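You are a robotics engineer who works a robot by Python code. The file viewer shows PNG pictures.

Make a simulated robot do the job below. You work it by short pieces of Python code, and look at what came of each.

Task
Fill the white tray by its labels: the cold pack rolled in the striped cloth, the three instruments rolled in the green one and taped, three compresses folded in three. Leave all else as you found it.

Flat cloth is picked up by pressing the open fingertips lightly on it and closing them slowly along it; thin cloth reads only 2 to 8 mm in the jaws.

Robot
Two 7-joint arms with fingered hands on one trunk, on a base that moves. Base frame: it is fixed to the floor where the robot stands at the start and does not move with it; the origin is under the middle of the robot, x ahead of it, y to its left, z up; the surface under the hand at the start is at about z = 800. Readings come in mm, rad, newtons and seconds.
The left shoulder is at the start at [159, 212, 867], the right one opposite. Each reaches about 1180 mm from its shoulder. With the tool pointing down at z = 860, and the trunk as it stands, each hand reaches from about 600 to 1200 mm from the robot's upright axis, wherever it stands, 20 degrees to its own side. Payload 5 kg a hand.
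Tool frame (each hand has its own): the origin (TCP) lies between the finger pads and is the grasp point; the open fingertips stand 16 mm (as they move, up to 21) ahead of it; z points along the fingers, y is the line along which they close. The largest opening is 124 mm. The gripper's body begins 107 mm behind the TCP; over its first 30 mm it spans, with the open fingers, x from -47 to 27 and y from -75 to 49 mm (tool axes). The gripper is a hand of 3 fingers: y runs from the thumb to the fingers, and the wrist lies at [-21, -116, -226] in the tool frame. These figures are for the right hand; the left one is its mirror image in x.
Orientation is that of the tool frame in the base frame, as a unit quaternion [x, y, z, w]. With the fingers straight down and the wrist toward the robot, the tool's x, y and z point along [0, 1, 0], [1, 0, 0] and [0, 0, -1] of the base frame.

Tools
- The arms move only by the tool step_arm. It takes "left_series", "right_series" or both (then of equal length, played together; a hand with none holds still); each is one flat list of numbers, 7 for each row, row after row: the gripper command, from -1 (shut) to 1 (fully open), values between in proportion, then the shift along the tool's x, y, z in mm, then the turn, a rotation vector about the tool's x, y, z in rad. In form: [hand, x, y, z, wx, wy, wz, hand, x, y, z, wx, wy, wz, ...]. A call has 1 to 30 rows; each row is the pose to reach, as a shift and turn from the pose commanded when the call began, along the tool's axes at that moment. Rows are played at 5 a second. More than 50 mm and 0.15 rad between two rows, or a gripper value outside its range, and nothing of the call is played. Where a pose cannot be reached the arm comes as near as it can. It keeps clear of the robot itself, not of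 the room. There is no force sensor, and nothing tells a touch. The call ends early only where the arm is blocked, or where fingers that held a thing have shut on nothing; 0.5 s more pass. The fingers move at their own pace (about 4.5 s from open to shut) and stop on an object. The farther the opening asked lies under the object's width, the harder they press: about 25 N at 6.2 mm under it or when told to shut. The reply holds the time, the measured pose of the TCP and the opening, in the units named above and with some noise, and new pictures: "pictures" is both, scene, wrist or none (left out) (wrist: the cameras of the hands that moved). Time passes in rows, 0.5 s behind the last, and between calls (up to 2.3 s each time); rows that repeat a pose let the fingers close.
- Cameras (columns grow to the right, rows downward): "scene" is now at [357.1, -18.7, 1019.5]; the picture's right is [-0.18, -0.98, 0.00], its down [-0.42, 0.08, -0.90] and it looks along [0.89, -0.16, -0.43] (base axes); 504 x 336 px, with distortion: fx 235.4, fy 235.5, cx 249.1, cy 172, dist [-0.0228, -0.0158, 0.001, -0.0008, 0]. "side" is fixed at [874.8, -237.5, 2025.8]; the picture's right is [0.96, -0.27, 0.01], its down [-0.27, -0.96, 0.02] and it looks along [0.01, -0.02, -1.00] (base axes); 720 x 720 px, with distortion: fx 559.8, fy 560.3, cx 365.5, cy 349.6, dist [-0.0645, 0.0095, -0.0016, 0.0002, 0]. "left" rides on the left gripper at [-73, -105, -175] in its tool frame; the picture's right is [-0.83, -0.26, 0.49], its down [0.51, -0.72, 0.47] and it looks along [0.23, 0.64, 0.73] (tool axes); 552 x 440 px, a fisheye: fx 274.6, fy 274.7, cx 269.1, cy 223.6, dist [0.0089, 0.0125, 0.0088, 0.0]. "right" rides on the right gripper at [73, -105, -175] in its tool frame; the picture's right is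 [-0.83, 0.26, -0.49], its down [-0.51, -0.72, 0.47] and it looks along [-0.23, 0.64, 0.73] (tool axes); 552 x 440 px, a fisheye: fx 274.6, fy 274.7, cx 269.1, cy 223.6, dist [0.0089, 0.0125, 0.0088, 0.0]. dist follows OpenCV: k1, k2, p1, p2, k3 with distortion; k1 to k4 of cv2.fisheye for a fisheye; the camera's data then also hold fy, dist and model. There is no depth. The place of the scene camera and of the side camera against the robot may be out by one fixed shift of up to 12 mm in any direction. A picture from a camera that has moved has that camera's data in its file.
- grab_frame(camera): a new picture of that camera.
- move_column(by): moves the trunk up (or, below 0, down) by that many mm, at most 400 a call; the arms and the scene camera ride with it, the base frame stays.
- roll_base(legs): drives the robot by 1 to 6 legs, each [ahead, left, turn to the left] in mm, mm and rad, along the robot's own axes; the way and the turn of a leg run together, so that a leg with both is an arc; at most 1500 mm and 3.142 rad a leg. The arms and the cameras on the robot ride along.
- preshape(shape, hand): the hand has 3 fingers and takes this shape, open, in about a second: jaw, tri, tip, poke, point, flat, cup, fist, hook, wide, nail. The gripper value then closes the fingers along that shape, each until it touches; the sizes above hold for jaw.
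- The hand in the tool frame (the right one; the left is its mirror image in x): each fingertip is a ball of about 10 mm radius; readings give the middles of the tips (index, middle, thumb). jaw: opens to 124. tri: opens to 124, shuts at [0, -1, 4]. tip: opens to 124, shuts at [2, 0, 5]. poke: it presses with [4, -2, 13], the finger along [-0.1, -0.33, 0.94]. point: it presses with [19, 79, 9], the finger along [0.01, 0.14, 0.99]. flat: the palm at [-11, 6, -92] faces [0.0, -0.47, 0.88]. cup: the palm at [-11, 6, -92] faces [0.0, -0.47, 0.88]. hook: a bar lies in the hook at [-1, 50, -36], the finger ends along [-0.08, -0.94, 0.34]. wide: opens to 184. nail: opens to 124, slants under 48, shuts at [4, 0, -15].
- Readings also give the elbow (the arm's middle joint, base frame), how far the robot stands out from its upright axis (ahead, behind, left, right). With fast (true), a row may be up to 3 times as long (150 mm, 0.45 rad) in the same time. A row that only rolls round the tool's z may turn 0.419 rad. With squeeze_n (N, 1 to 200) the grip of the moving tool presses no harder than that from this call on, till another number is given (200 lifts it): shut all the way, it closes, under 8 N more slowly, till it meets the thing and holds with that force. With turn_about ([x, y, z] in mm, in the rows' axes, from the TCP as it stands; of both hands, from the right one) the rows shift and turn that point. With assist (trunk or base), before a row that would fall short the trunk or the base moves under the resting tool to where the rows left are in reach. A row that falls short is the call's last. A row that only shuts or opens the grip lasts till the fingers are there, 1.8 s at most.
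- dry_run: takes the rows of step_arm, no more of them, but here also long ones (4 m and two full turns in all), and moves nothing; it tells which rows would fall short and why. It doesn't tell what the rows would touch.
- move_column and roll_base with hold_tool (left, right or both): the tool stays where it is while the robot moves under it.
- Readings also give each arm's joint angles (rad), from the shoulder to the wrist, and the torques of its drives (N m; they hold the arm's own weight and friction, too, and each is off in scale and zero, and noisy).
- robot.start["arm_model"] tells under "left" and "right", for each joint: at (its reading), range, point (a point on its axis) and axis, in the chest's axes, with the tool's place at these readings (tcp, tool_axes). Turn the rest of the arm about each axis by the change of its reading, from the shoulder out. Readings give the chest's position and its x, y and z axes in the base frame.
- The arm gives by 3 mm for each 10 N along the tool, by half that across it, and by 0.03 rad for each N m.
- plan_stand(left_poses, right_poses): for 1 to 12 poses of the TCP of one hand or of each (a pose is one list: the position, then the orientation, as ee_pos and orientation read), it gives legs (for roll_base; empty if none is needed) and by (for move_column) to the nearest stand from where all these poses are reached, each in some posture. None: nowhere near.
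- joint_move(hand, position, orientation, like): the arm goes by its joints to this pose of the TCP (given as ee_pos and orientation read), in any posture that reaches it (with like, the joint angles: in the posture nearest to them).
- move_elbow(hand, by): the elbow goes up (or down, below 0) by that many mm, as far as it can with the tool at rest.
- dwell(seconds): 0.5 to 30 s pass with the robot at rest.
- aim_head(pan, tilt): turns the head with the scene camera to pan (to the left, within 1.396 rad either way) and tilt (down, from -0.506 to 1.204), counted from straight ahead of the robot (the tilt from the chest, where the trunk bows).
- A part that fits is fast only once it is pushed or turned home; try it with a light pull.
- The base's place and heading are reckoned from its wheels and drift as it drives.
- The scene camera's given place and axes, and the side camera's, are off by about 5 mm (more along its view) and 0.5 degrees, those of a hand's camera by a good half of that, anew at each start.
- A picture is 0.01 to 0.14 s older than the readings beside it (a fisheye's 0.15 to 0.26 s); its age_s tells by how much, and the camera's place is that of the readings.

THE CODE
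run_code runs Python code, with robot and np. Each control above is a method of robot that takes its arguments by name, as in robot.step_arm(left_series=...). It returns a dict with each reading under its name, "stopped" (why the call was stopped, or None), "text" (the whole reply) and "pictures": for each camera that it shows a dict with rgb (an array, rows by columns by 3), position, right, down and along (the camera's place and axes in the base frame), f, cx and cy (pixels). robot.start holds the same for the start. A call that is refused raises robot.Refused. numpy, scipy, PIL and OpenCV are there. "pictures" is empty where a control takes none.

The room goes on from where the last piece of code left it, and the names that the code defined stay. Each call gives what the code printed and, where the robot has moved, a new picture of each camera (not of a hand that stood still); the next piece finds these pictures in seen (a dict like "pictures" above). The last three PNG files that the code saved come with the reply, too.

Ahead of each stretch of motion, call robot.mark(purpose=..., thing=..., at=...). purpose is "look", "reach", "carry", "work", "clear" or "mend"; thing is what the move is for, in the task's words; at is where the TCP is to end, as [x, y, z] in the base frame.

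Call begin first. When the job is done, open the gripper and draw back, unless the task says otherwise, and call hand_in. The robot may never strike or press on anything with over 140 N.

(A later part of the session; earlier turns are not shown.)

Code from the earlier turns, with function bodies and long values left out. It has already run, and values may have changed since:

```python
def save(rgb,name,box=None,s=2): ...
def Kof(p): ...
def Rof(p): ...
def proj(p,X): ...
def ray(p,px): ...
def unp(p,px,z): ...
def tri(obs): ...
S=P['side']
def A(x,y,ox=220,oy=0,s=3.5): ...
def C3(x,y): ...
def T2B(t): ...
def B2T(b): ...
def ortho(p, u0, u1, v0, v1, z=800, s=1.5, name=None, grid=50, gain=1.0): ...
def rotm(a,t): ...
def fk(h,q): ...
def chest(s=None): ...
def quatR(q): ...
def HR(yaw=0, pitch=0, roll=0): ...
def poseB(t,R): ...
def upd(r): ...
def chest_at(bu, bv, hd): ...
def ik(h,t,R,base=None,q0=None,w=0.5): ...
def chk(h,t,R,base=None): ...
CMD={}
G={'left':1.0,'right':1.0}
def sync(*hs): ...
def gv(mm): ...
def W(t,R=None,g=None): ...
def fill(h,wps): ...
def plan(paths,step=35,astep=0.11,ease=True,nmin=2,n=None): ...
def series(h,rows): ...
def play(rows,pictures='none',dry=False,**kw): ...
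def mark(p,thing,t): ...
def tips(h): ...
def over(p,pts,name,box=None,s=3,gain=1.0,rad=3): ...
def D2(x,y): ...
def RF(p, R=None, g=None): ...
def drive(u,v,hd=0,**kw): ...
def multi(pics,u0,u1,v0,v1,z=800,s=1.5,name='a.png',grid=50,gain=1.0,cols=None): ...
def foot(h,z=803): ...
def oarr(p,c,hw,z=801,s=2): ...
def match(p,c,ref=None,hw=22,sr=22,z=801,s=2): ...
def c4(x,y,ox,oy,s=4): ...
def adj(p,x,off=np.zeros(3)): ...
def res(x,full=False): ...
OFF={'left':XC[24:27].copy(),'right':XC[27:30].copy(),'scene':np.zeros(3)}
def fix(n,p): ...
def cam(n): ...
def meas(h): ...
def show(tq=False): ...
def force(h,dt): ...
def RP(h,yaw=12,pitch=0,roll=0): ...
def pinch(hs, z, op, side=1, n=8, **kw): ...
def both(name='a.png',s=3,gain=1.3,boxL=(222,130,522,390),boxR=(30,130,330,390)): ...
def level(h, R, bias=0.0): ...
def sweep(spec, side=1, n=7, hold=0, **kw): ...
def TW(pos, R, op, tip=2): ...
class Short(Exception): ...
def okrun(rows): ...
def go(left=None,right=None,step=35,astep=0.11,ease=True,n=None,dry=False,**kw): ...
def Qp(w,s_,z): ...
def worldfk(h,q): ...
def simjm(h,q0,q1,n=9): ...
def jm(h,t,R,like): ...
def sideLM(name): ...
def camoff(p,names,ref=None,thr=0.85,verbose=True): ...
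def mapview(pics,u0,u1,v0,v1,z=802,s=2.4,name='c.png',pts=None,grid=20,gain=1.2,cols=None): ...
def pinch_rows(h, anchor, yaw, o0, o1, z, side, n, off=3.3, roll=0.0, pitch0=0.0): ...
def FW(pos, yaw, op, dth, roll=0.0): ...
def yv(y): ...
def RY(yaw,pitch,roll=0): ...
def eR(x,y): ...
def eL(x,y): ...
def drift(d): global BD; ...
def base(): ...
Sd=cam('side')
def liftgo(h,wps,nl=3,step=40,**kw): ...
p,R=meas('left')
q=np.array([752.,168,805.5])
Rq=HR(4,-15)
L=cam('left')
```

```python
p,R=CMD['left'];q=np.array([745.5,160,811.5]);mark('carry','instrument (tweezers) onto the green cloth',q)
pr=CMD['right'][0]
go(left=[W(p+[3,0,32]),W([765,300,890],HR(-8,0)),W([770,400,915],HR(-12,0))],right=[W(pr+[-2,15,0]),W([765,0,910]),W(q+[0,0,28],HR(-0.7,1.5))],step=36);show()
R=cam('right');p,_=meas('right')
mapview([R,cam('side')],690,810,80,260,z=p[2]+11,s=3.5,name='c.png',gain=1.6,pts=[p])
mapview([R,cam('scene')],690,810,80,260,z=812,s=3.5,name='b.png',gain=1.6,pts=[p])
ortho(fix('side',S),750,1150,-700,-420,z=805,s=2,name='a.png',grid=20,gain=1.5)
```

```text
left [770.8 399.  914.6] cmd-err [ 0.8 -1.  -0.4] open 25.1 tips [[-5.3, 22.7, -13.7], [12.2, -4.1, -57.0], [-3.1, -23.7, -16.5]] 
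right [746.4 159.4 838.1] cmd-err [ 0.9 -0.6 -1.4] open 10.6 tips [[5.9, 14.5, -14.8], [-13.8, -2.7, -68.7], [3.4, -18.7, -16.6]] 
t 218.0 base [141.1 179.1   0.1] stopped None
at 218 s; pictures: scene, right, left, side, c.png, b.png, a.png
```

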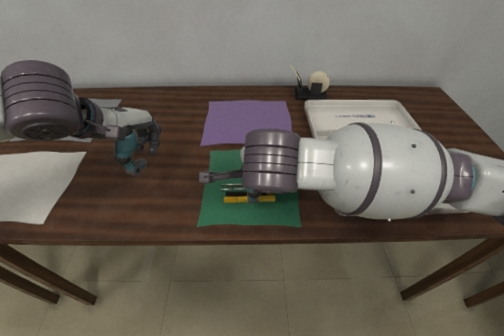

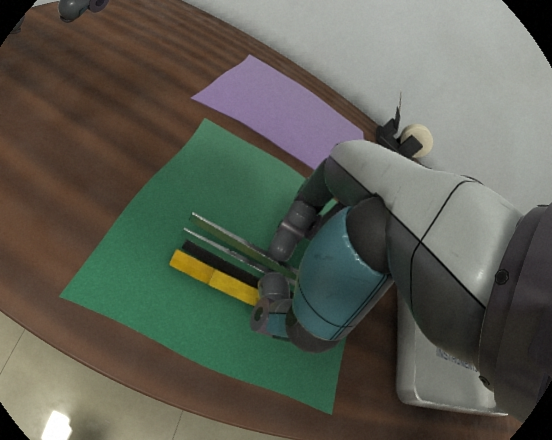

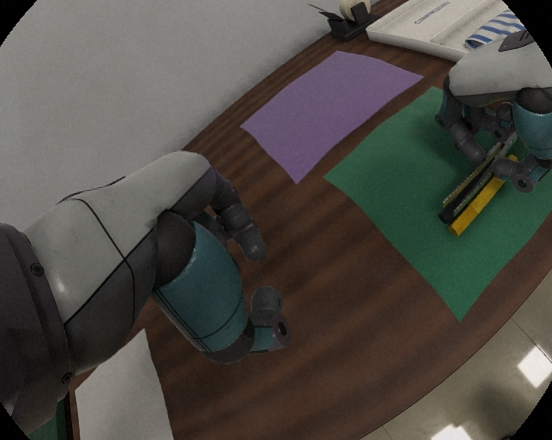

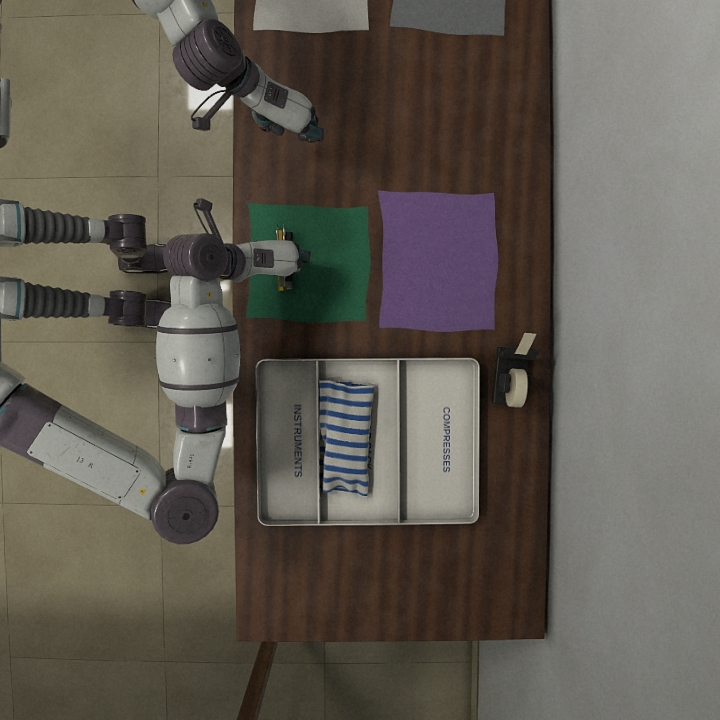

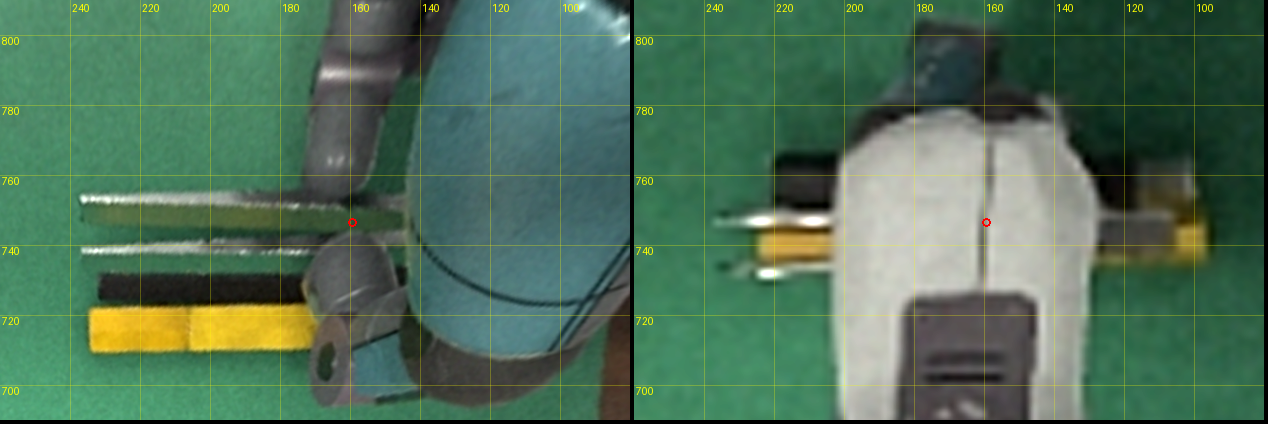

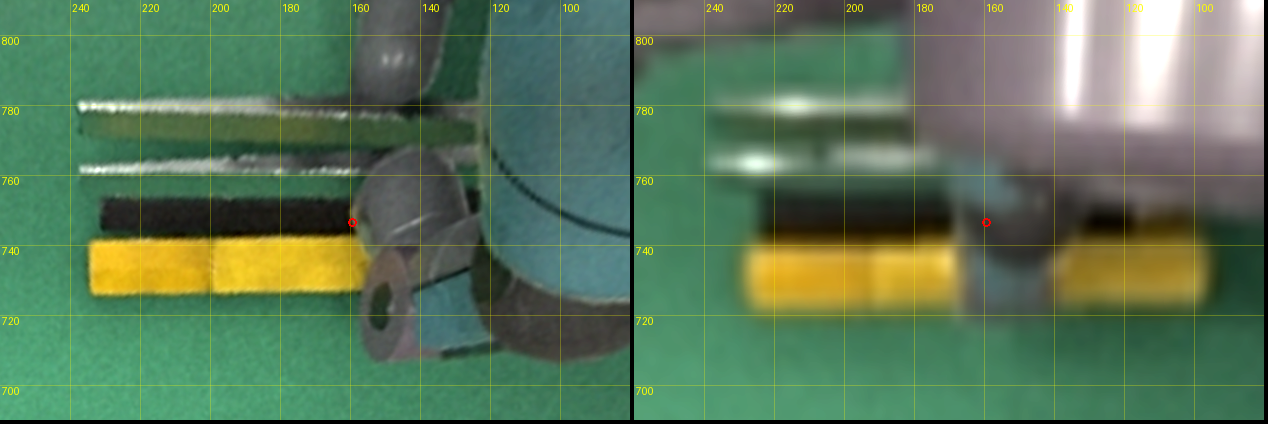

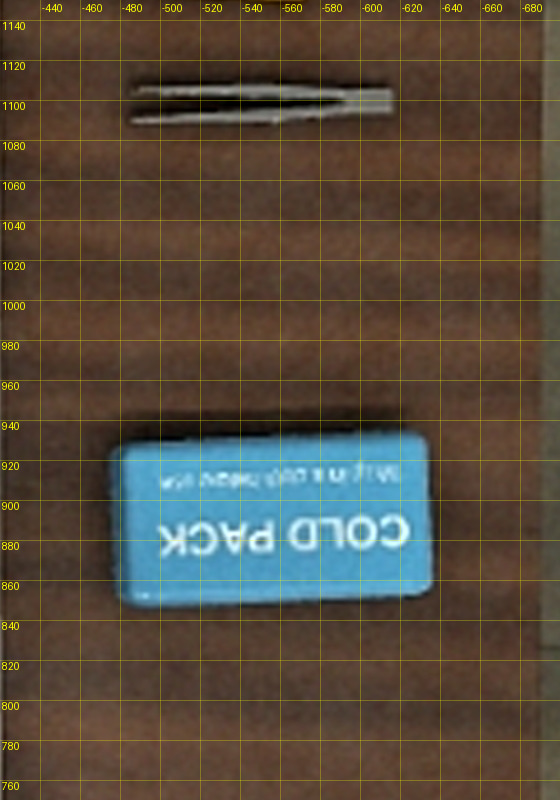

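```python
q=np.array([745.,156,812.])
go(right=[W(q)],step=14);show()
try: go(right=[W(q,None,gv(28))],n=3)
except Short as e: print(e)
show()
R=cam('right');L=cam('left');mapview([R,L],690,810,80,260,z=818,s=3.5,name='b.png',gain=1.6)
```

```text
left [770.7 399.2 914.6] cmd-err [ 0.7 -0.8 -0.4] open 25.1 tips [[-5.3, 22.7, -13.7], [12.2, -4.1, -57.0], [-3.1, -23.7, -16.5]] 
right [745.  154.9 810.5] cmd-err [ 0.  -1.1 -1.5] open 10.6 tips [[5.9, 14.5, -14.8], [-13.8, -2.7, -68.7], [3.4, -18.7, -16.6]] 
t 219.1 base [141.1 179.1   0.1] stopped None
left [770.7 399.2 914.6] cmd-err [ 0.7 -0.8 -0.4] open 25.1 tips [[-5.3, 22.7, -13.7], [12.2, -4.1, -57.0], [-3.1, -23.7, -16.5]] 
right [745.3 155.1 811.3] cmd-err [ 0.3 -0.9 -0.7] open 27.0 tips [[5.5, 24.1, -14.2], [-12.7, -3.7, -56.9], [3.3, -24.9, -16.4]] 
t 221.1 base [141.1 179.1   0.1] stopped None
at 221 s; pictures: scene, right, side, b.png
```

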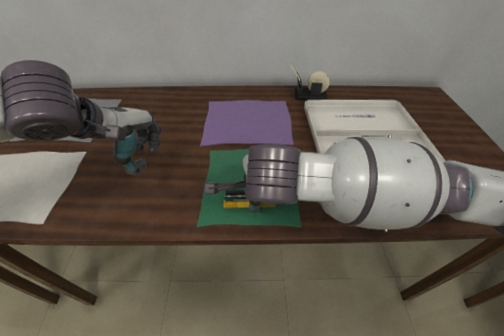

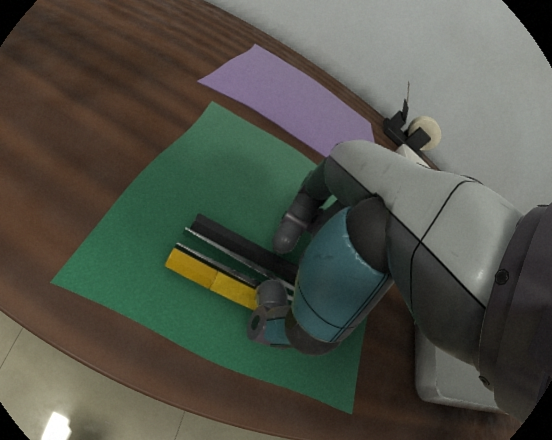

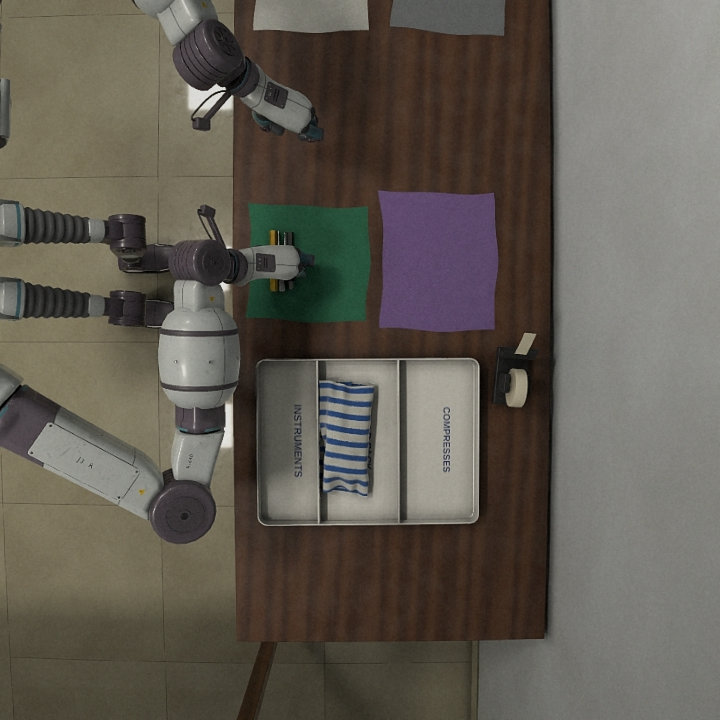

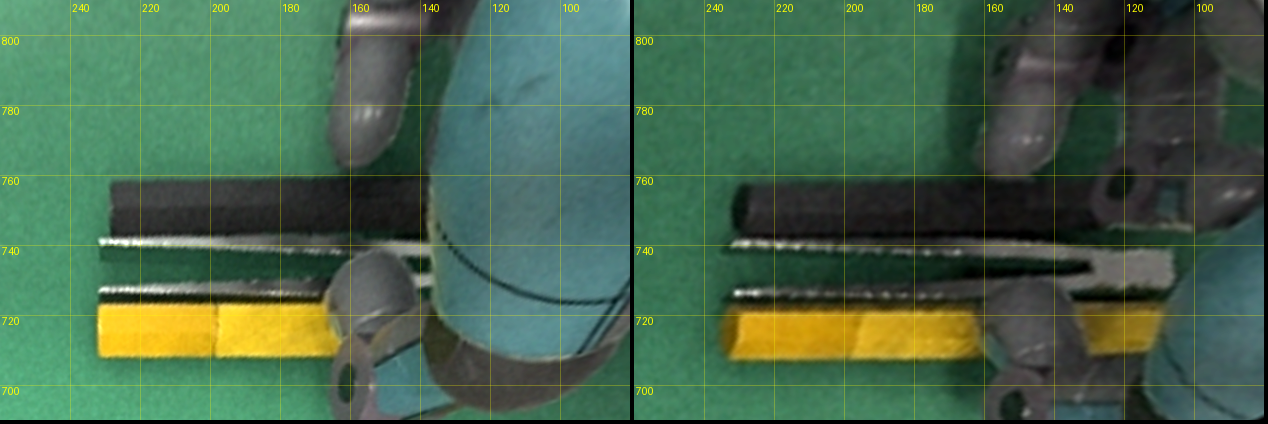

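```python
p,R=CMD['right'];mark('reach','green cloth near edge',[665,72,822])
go(right=[W(p+[0,-2,30]),W([762,80,900],RP('right',12,-4))],left=[W([768,350,912]),W([762,262,900],RP('left',12,-4))],step=36)
for h in('left','right'):
    upd(robot.preshape(shape='jaw',hand=h));G[h]=1
sync();r=drive(50,166);show()
L=cam('left');R=cam('right');Sd=cam('side');Sc=cam('scene')
for nm,p in(('scene',Sc),('left',L),('right',R)):
    print(nm,camoff(p,['g0','g1','g2','g3','p0','p1','p2','p3','t_cmp','t_cmp2','t_in','t_in2']))
mapview([L,R],600,800,20,310,z=802,s=2.4,name='c.png',gain=1.5)
```

```text
left [672.4 247.  898.9] cmd-err [0. 0. 0.] open 117.8 tips [[-8.4, 69.2, 4.1], [15.9, 72.4, 6.1], [0.0, -72.6, 1.7]] 
right [671.8  64.8 898.7] cmd-err [0. 0. 0.] open 117.8 tips [[8.3, 70.3, 4.1], [-14.2, 71.4, 5.4], [0.3, -72.3, 2.4]] 
t 226.7 base [ 50.1 164.2  -0.3] stopped None
[('p1', [-1.100000023841858, -2.799999952316284]), ('p2', [3.0, -3.299999952316284])]
scene [-0.1  2.5 -0.4]
[('p1', [1.399999976158142, -4.199999809265137]), ('p2', [1.0, -5.0]), ('p3', [-0.30000001192092896, -4.599999904632568])]
left [ 0.8  4.3 -0.6]
[('p0', [-1.399999976158142, -5.599999904632568]), ('p1', [-6.599999904632568, -7.5]), ('p2', [0.4000000059604645, -3.799999952316284]), ('t_in', [3.9000000953674316, -4.900000095367432]), ('t_in2', [4.300000190734863, -8.899999618530273])]
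right [-2.5  4.6  0.6]
at 228 s; pictures: scene, right, left, side, c.png
```

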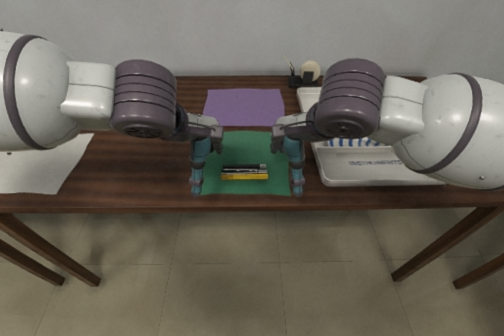

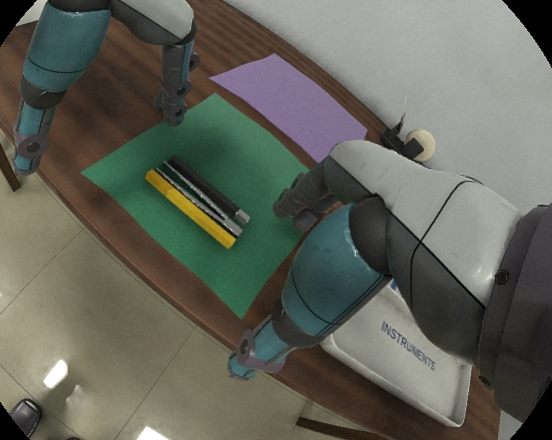

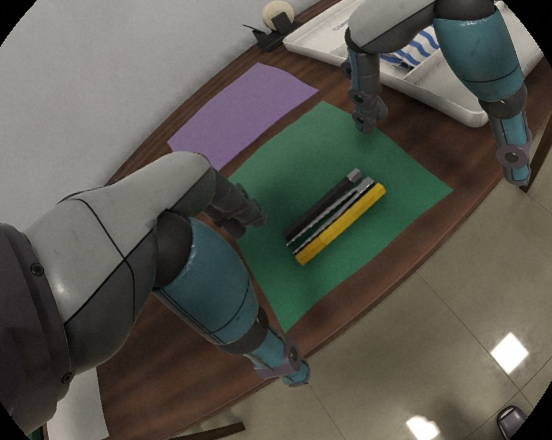

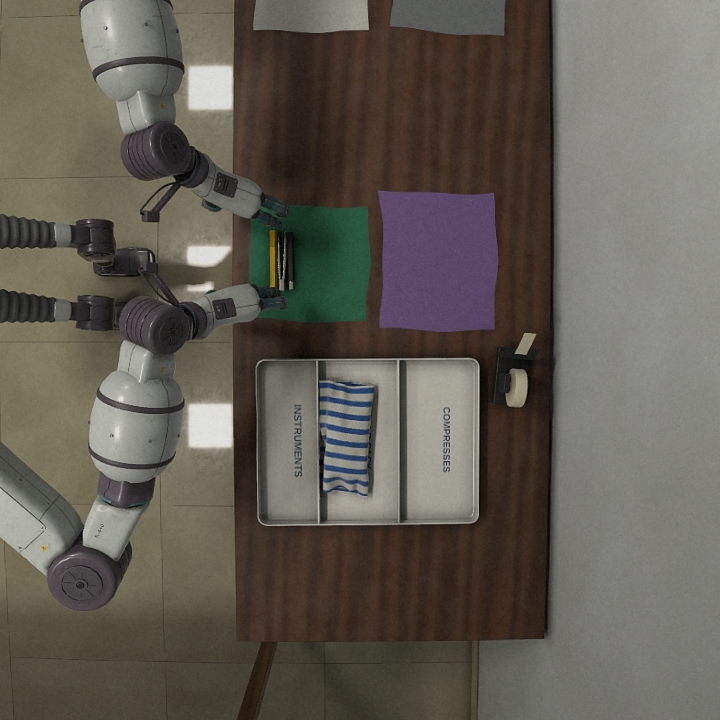

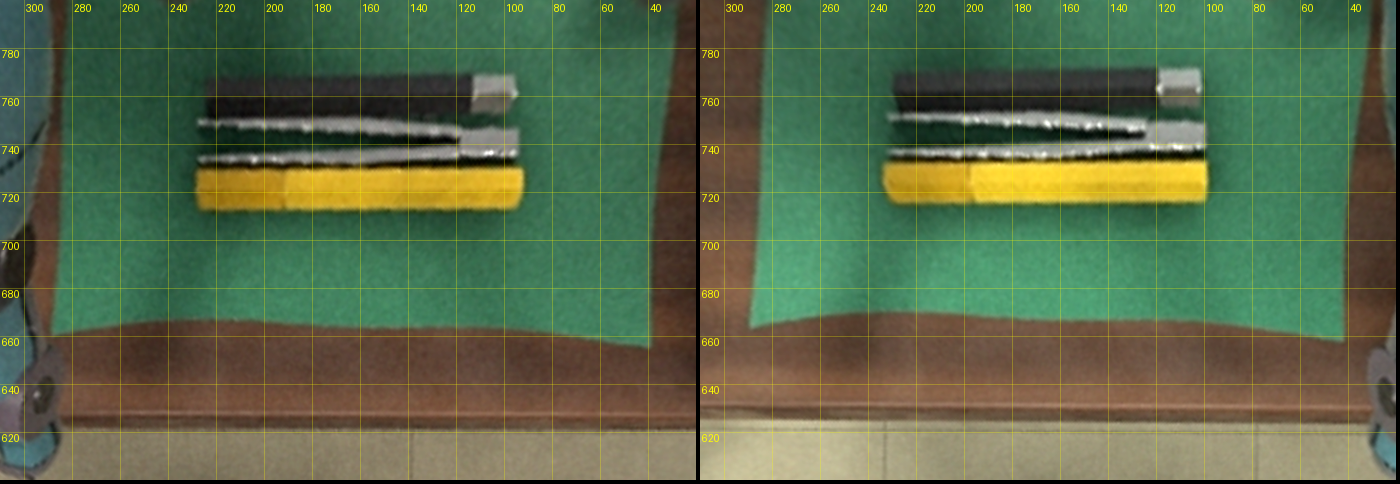

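```python
def hoff(h,d):
    d=np.array(list(d)+[0]*(3-len(d)),float);OFF[h]=OFF[h]+d;CMD[h]=(CMD[h][0]+d,CMD[h][1])
hoff('left',(1,4.5));hoff('right',(-2,0))
V={'left':254,'right':78};U0={'left':706,'right':701}
wp={h:[TW([U0[h],V[h],835],RP(h,12,-7),60,0),TW([U0[h],V[h],810],RP(h,12,-7),44,0)] for h in V}
go(**wp,n=13);show()
for h in V: print(tips(h))
```

```text
left [674.9 260.7 820.6] cmd-err [-0.6  0.1  1.8] open 73.0 tips [[-7.7, 32.2, 4.4], [14.5, 32.3, 4.8], [-0.2, -59.9, 4.6]] 
right [670.   70.6 819.5] cmd-err [-0.6 -0.7  0.8] open 44.5 tips [[8.2, 30.4, 4.8], [-15.2, 31.7, 4.6], [-0.1, -34.3, 3.8]] 
t 233.6 base [ 49.9 164.1  -0.3] stopped None
[[704.1 246.5 812.6]
 [708.7 268.2 811.8]
 [616.2 273.  823.1]]
[[697.3  84.9 811.4]
 [703.4  62.3 811. ]
 [636.2  63.5 819.8]]
at 234 s; pictures: scene, right, left, side
```

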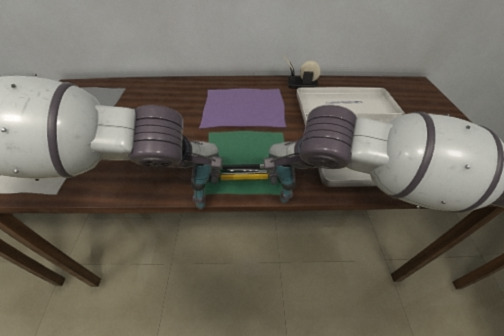

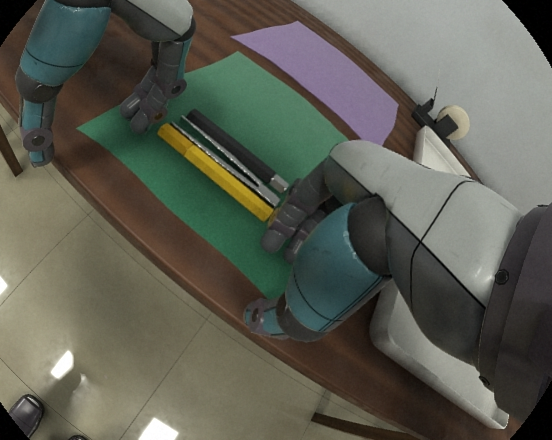

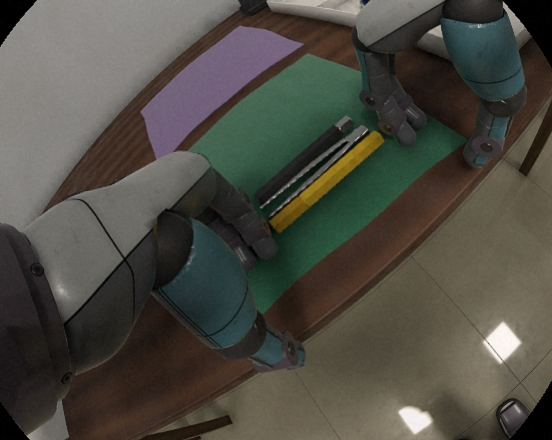

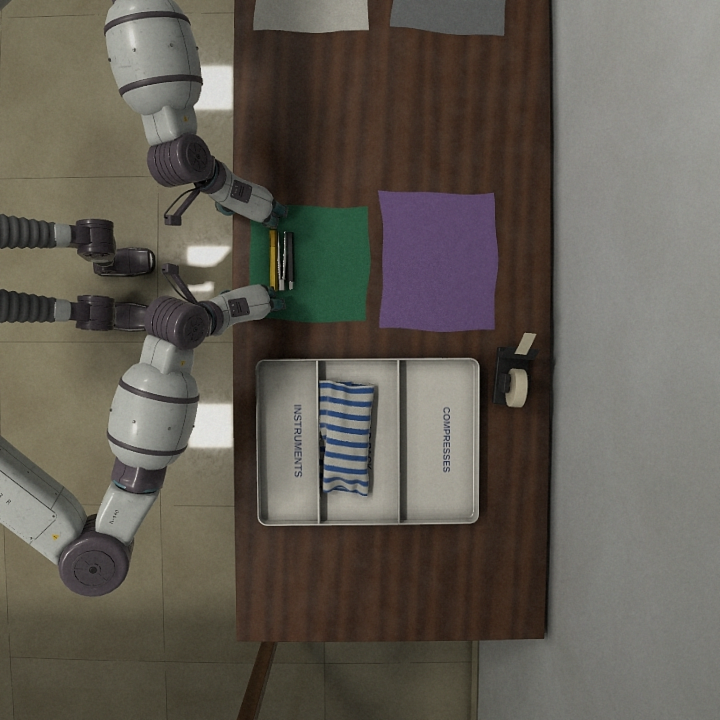

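```python
mark('work','green cloth near edge',[614,72,790])
def path(h):
    o=[]
    for f,pit in[(0.2,-7),(0.4,-3),(0.55,8),(0.7,20),(0.85,33),(1,45)]:
        o.append(TW([U0[h]+(636-U0[h])*f,V[h],810.0+0.5*f],RP(h,12,pit),44,0))
    return o
go(**{h:path(h) for h in V},step=9,astep=0.09,squeeze_n=20);show()
for h in V: print(tips(h))
L,R=both('a.png',s=2.2,gain=1.5,boxL=(180,60,552,400),boxR=(0,60,372,400))
mapview([L,R,cam('side')],580,780,20,310,z=802,s=1.8,name='c.png',gain=1.5)
```

```text
left [609.4 260.4 793.1] cmd-err [-0.9 -0.3  1.2] open 43.7 tips [[-8.9, 32.1, 5.5], [16.1, 31.8, 5.5], [-0.2, -32.6, 3.9]] 
right [608.9  70.7 792.5] cmd-err [-1.4 -0.6  0.6] open 43.7 tips [[8.2, 30.4, 4.8], [-15.2, 31.7, 4.6], [0.0, -33.9, 4.1]] 
t 237.6 base [ 49.9 164.1  -0.3] stopped None
[[634.2 245.1 810.3]
 [637.6 269.6 813.6]
 [589.7 266.9 767.7]]
[[632.2  85.2 808.8]
 [636.5  62.7 813.4]
 [588.3  63.5 766.3]]
at 238 s; pictures: scene, right, left, side, a.png, c.png
```

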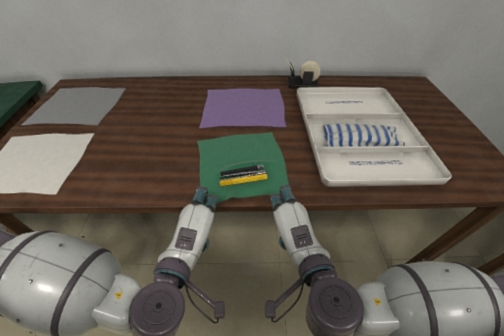

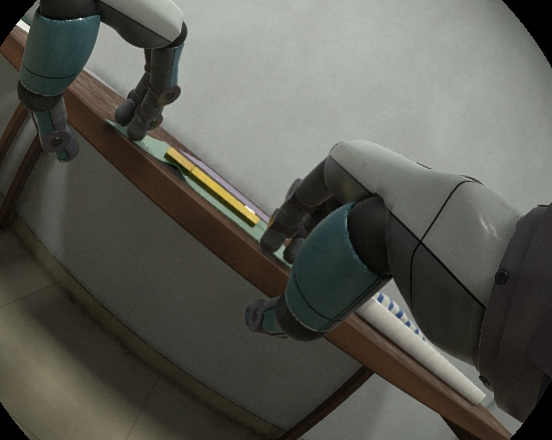

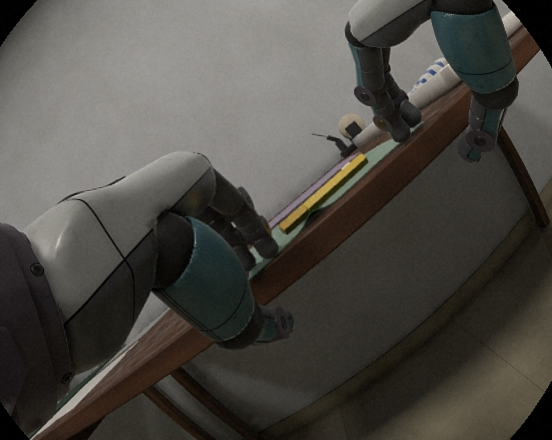

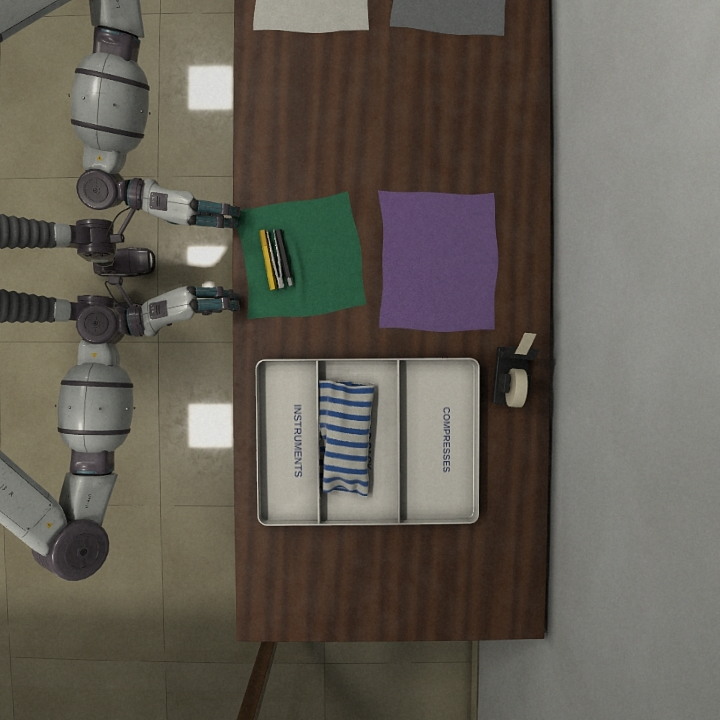

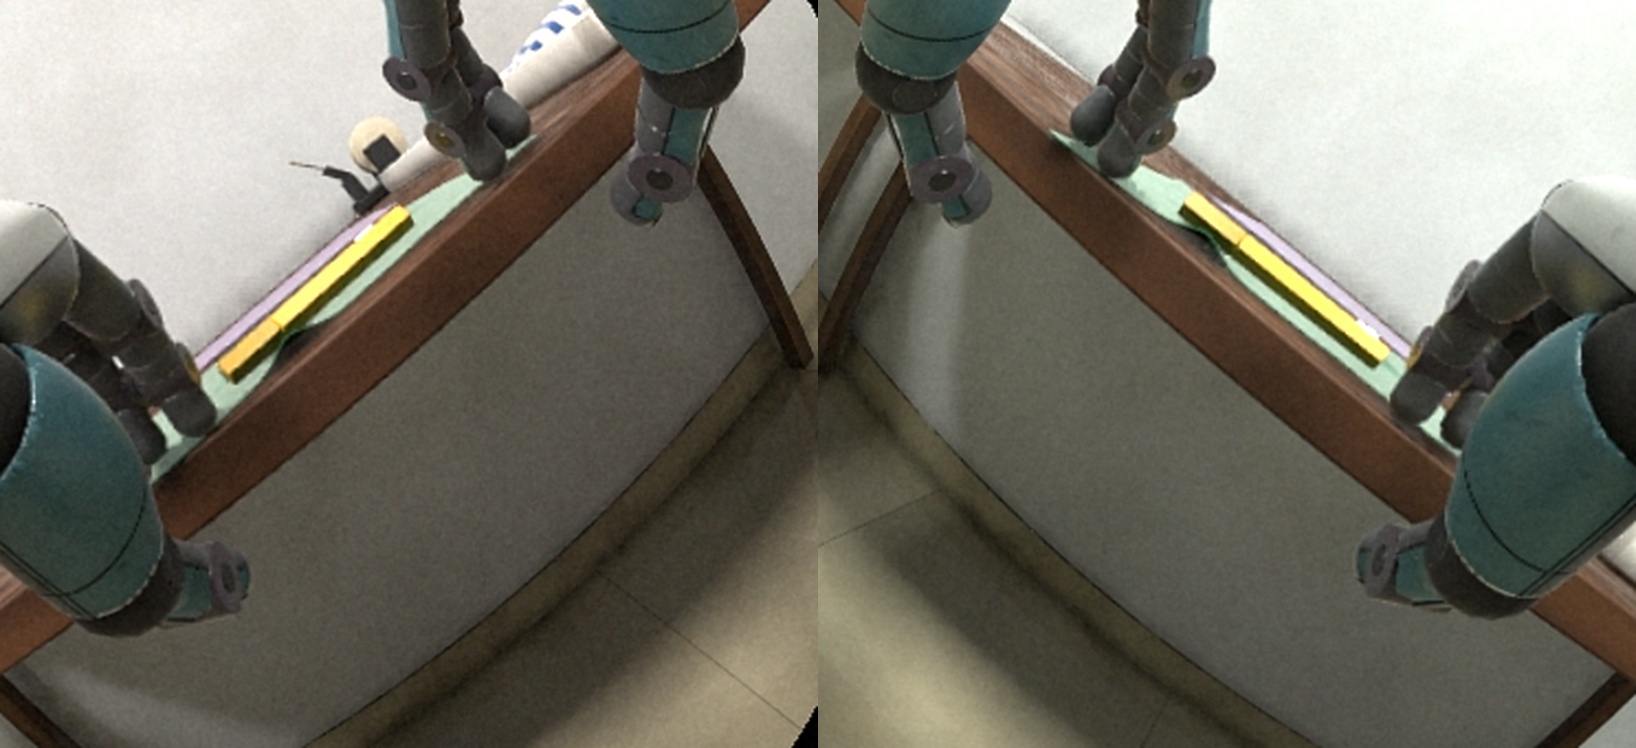

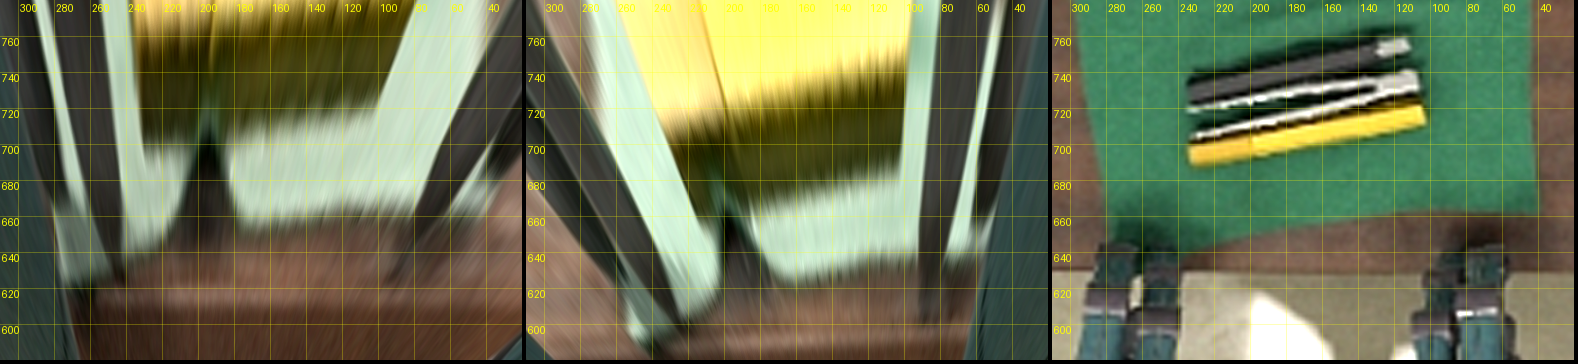

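```python
mark('mend','green cloth near edge',[610,72,785])
SG={'left':-1,'right':1};RH={h:HR(6*SG[h],42) for h in V};OP={'left':58,'right':92};U0={'left':668,'right':697};V={'left':256,'right':78}
wp={h:[TW([638,V[h],820],RH[h],OP[h]*.5+22,0),TW([U0[h]-12,V[h],824],RH[h],OP[h],0),TW([U0[h],V[h],819],RH[h],OP[h],0)] for h in V}
go(**wp,n=10);show()
e0={h:meas(h)[0]-CMD[h][0] for h in V}
go(**{h:[TW([U0[h],V[h],807],RH[h],OP[h],0)] for h in V},n=3);show(True)
for h in V: print(tips(h),meas(h)[0]-CMD[h][0]-e0[h])
L,R=both('a.png',s=2.2,gain=1.5,boxL=(180,60,552,400),boxR=(0,60,372,400))
```

```text
left [634.7 259.4 797.3] cmd-err [-1.1  0.   0.7] open 56.6 tips [[-8.4, 37.7, 4.8], [15.4, 38.8, 5.1], [0.4, -38.6, 2.7]] 
right [651.8  73.1 786. ] cmd-err [-0.5 -0.2  0.8] open 92.7 tips [[8.6, 55.1, 4.5], [-15.8, 54.8, 5.5], [0.3, -56.2, 3.6]] 
t 240.1 base [ 49.9 164.1  -0.3] stopped None
left [634.7 259.4 788. ] cmd-err [-1.1  0.   3.4] open 57.8 tips [[-8.0, 39.3, 5.6], [16.0, 38.9, 5.2], [0.4, -38.6, 2.7]] tq [23.05, 5.04, 8.53, 8.82, -0.75, -0.23, -0.12]
right [650.8  73.1 774.7] cmd-err [-1.5 -0.2  1.5] open 93.5 tips [[9.2, 55.8, 5.2], [-16.0, 56.2, 5.2], [-0.4, -57.1, 4.0]] tq [20.02, 13.13, 11.95, 9.46, -1.32, -0.29, -0.17]
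t 241.1 base [ 49.8 164.1  -0.3] stopped None
[[666.6 248.1 810.3]
 [668.5 272.1 810.3]
 [608.2 262.5 760.1]] [0.  0.  2.7]
[[694.5  87.1 808.3]
 [697.4  62.  808.7]
 [611.4  68.4 733.5]] [-0.9  0.   0.7]
at 241 s; pictures: scene, right, left, side, a.png
```

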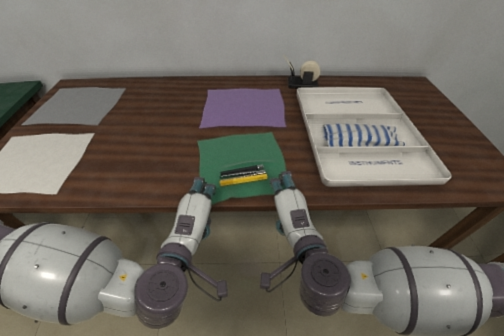

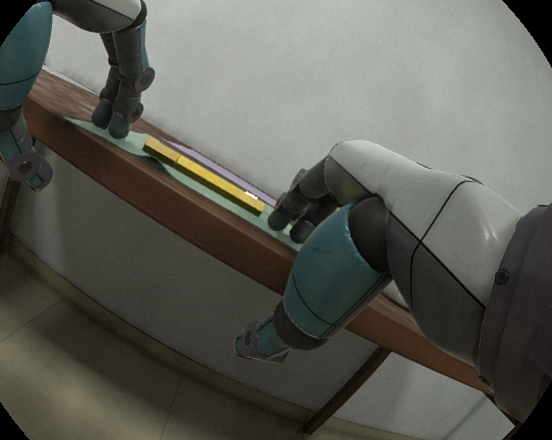

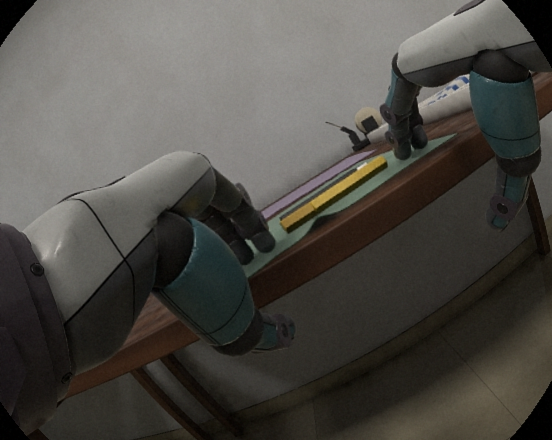

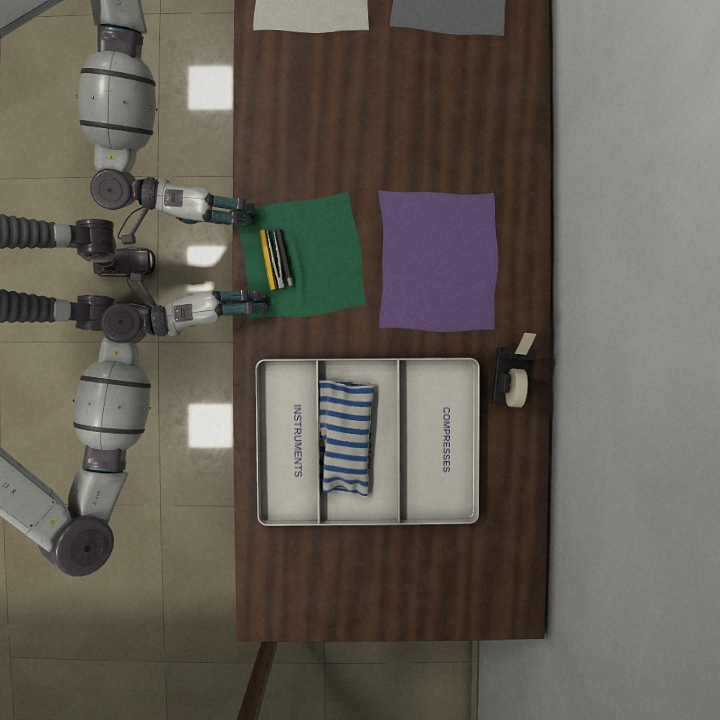

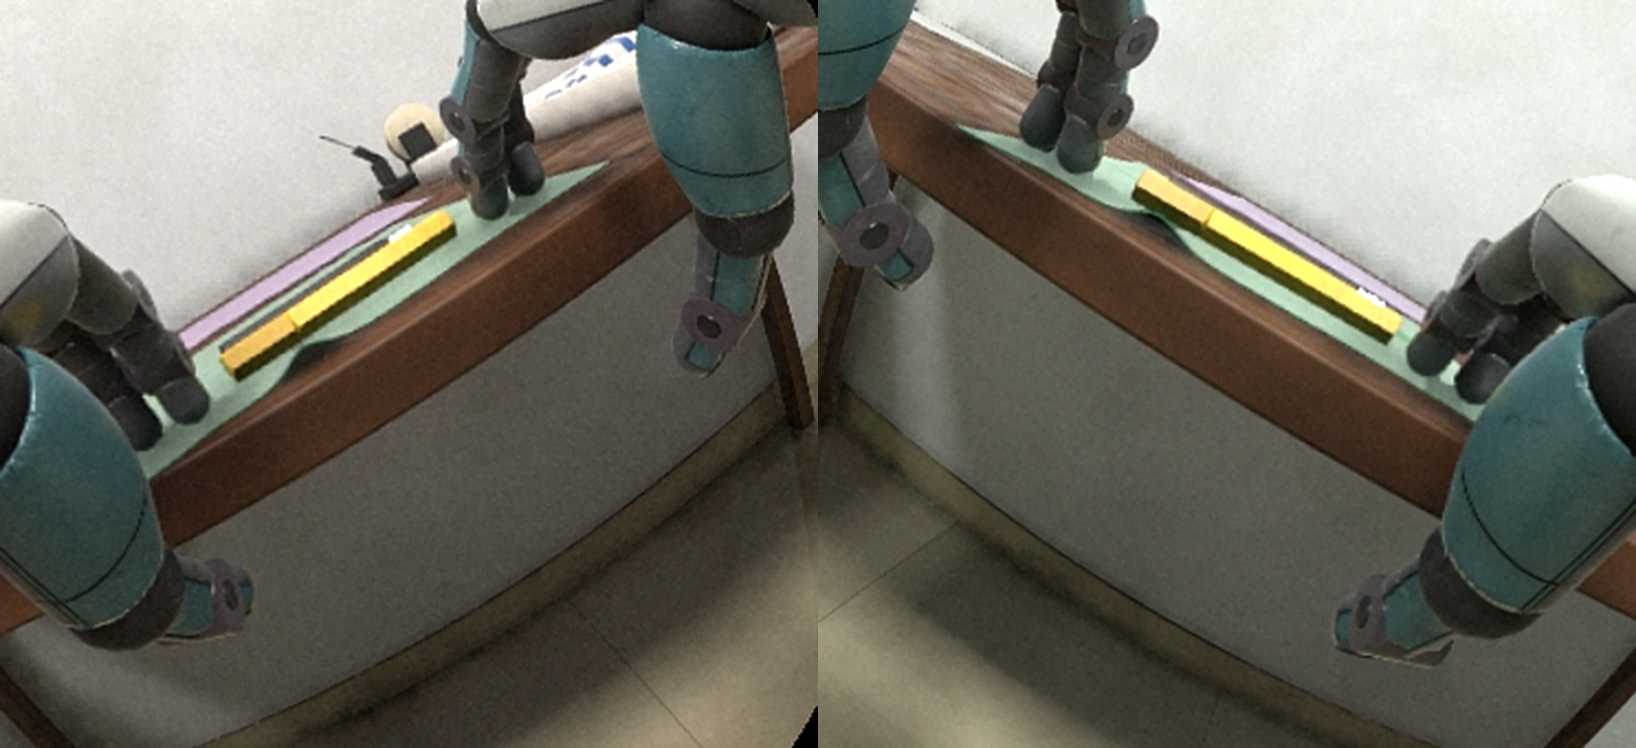

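```python
hoff('left',(0,0,1.7));hoff('right',(0,0,3.7))
wp={h:[TW([U0[h]-2,V[h],808.3],RH[h],OP[h],0),TW([640,V[h],808.3],RH[h],OP[h],0)] for h in V}
rows={h:[] for h in V}
for h in V:
    for f in [0,0.06,0.16,0.28,0.4,0.52,0.64,0.76,0.87,0.95,1]:
        t,R_,g=TW([U0[h]+(639-U0[h])*f,V[h],808.3],RH[h],OP[h],0);rows[h].append((t,R_,g))
print(okrun(rows));play(rows);show()
for h in V: print(tips(h))
L,R=both('a.png',s=2.2,gain=1.5,boxL=(180,60,552,400),boxR=(0,60,372,400))
mapview([cam('scene'),cam('side')],580,900,0,330,z=802,s=2.2,name='c.png',gain=1.5)
```

```text
(True, 'every row is in reach')
left [606.6 258.5 790.3] cmd-err [-0.3 -0.9  4.4] open 57.0 tips [[-7.1, 37.5, 5.9], [16.0, 38.9, 5.2], [0.4, -38.6, 2.7]] 
right [594.2  72.9 777.5] cmd-err [-0.  -0.4  3. ] open 92.3 tips [[9.2, 55.8, 5.2], [-14.0, 54.7, 3.8], [-0.4, -57.1, 4.0]] 
t 243.8 base [ 49.8 164.1  -0.3] stopped None
[[637.3 248.1 811.3]
 [640.2 271.1 812.8]
 [580.1 261.6 762.2]]
[[637.6  86.8 811.5]
 [638.3  63.5 811.9]
 [555.2  68.3 735.9]]
at 244 s; pictures: scene, right, left, side, a.png, c.png
```

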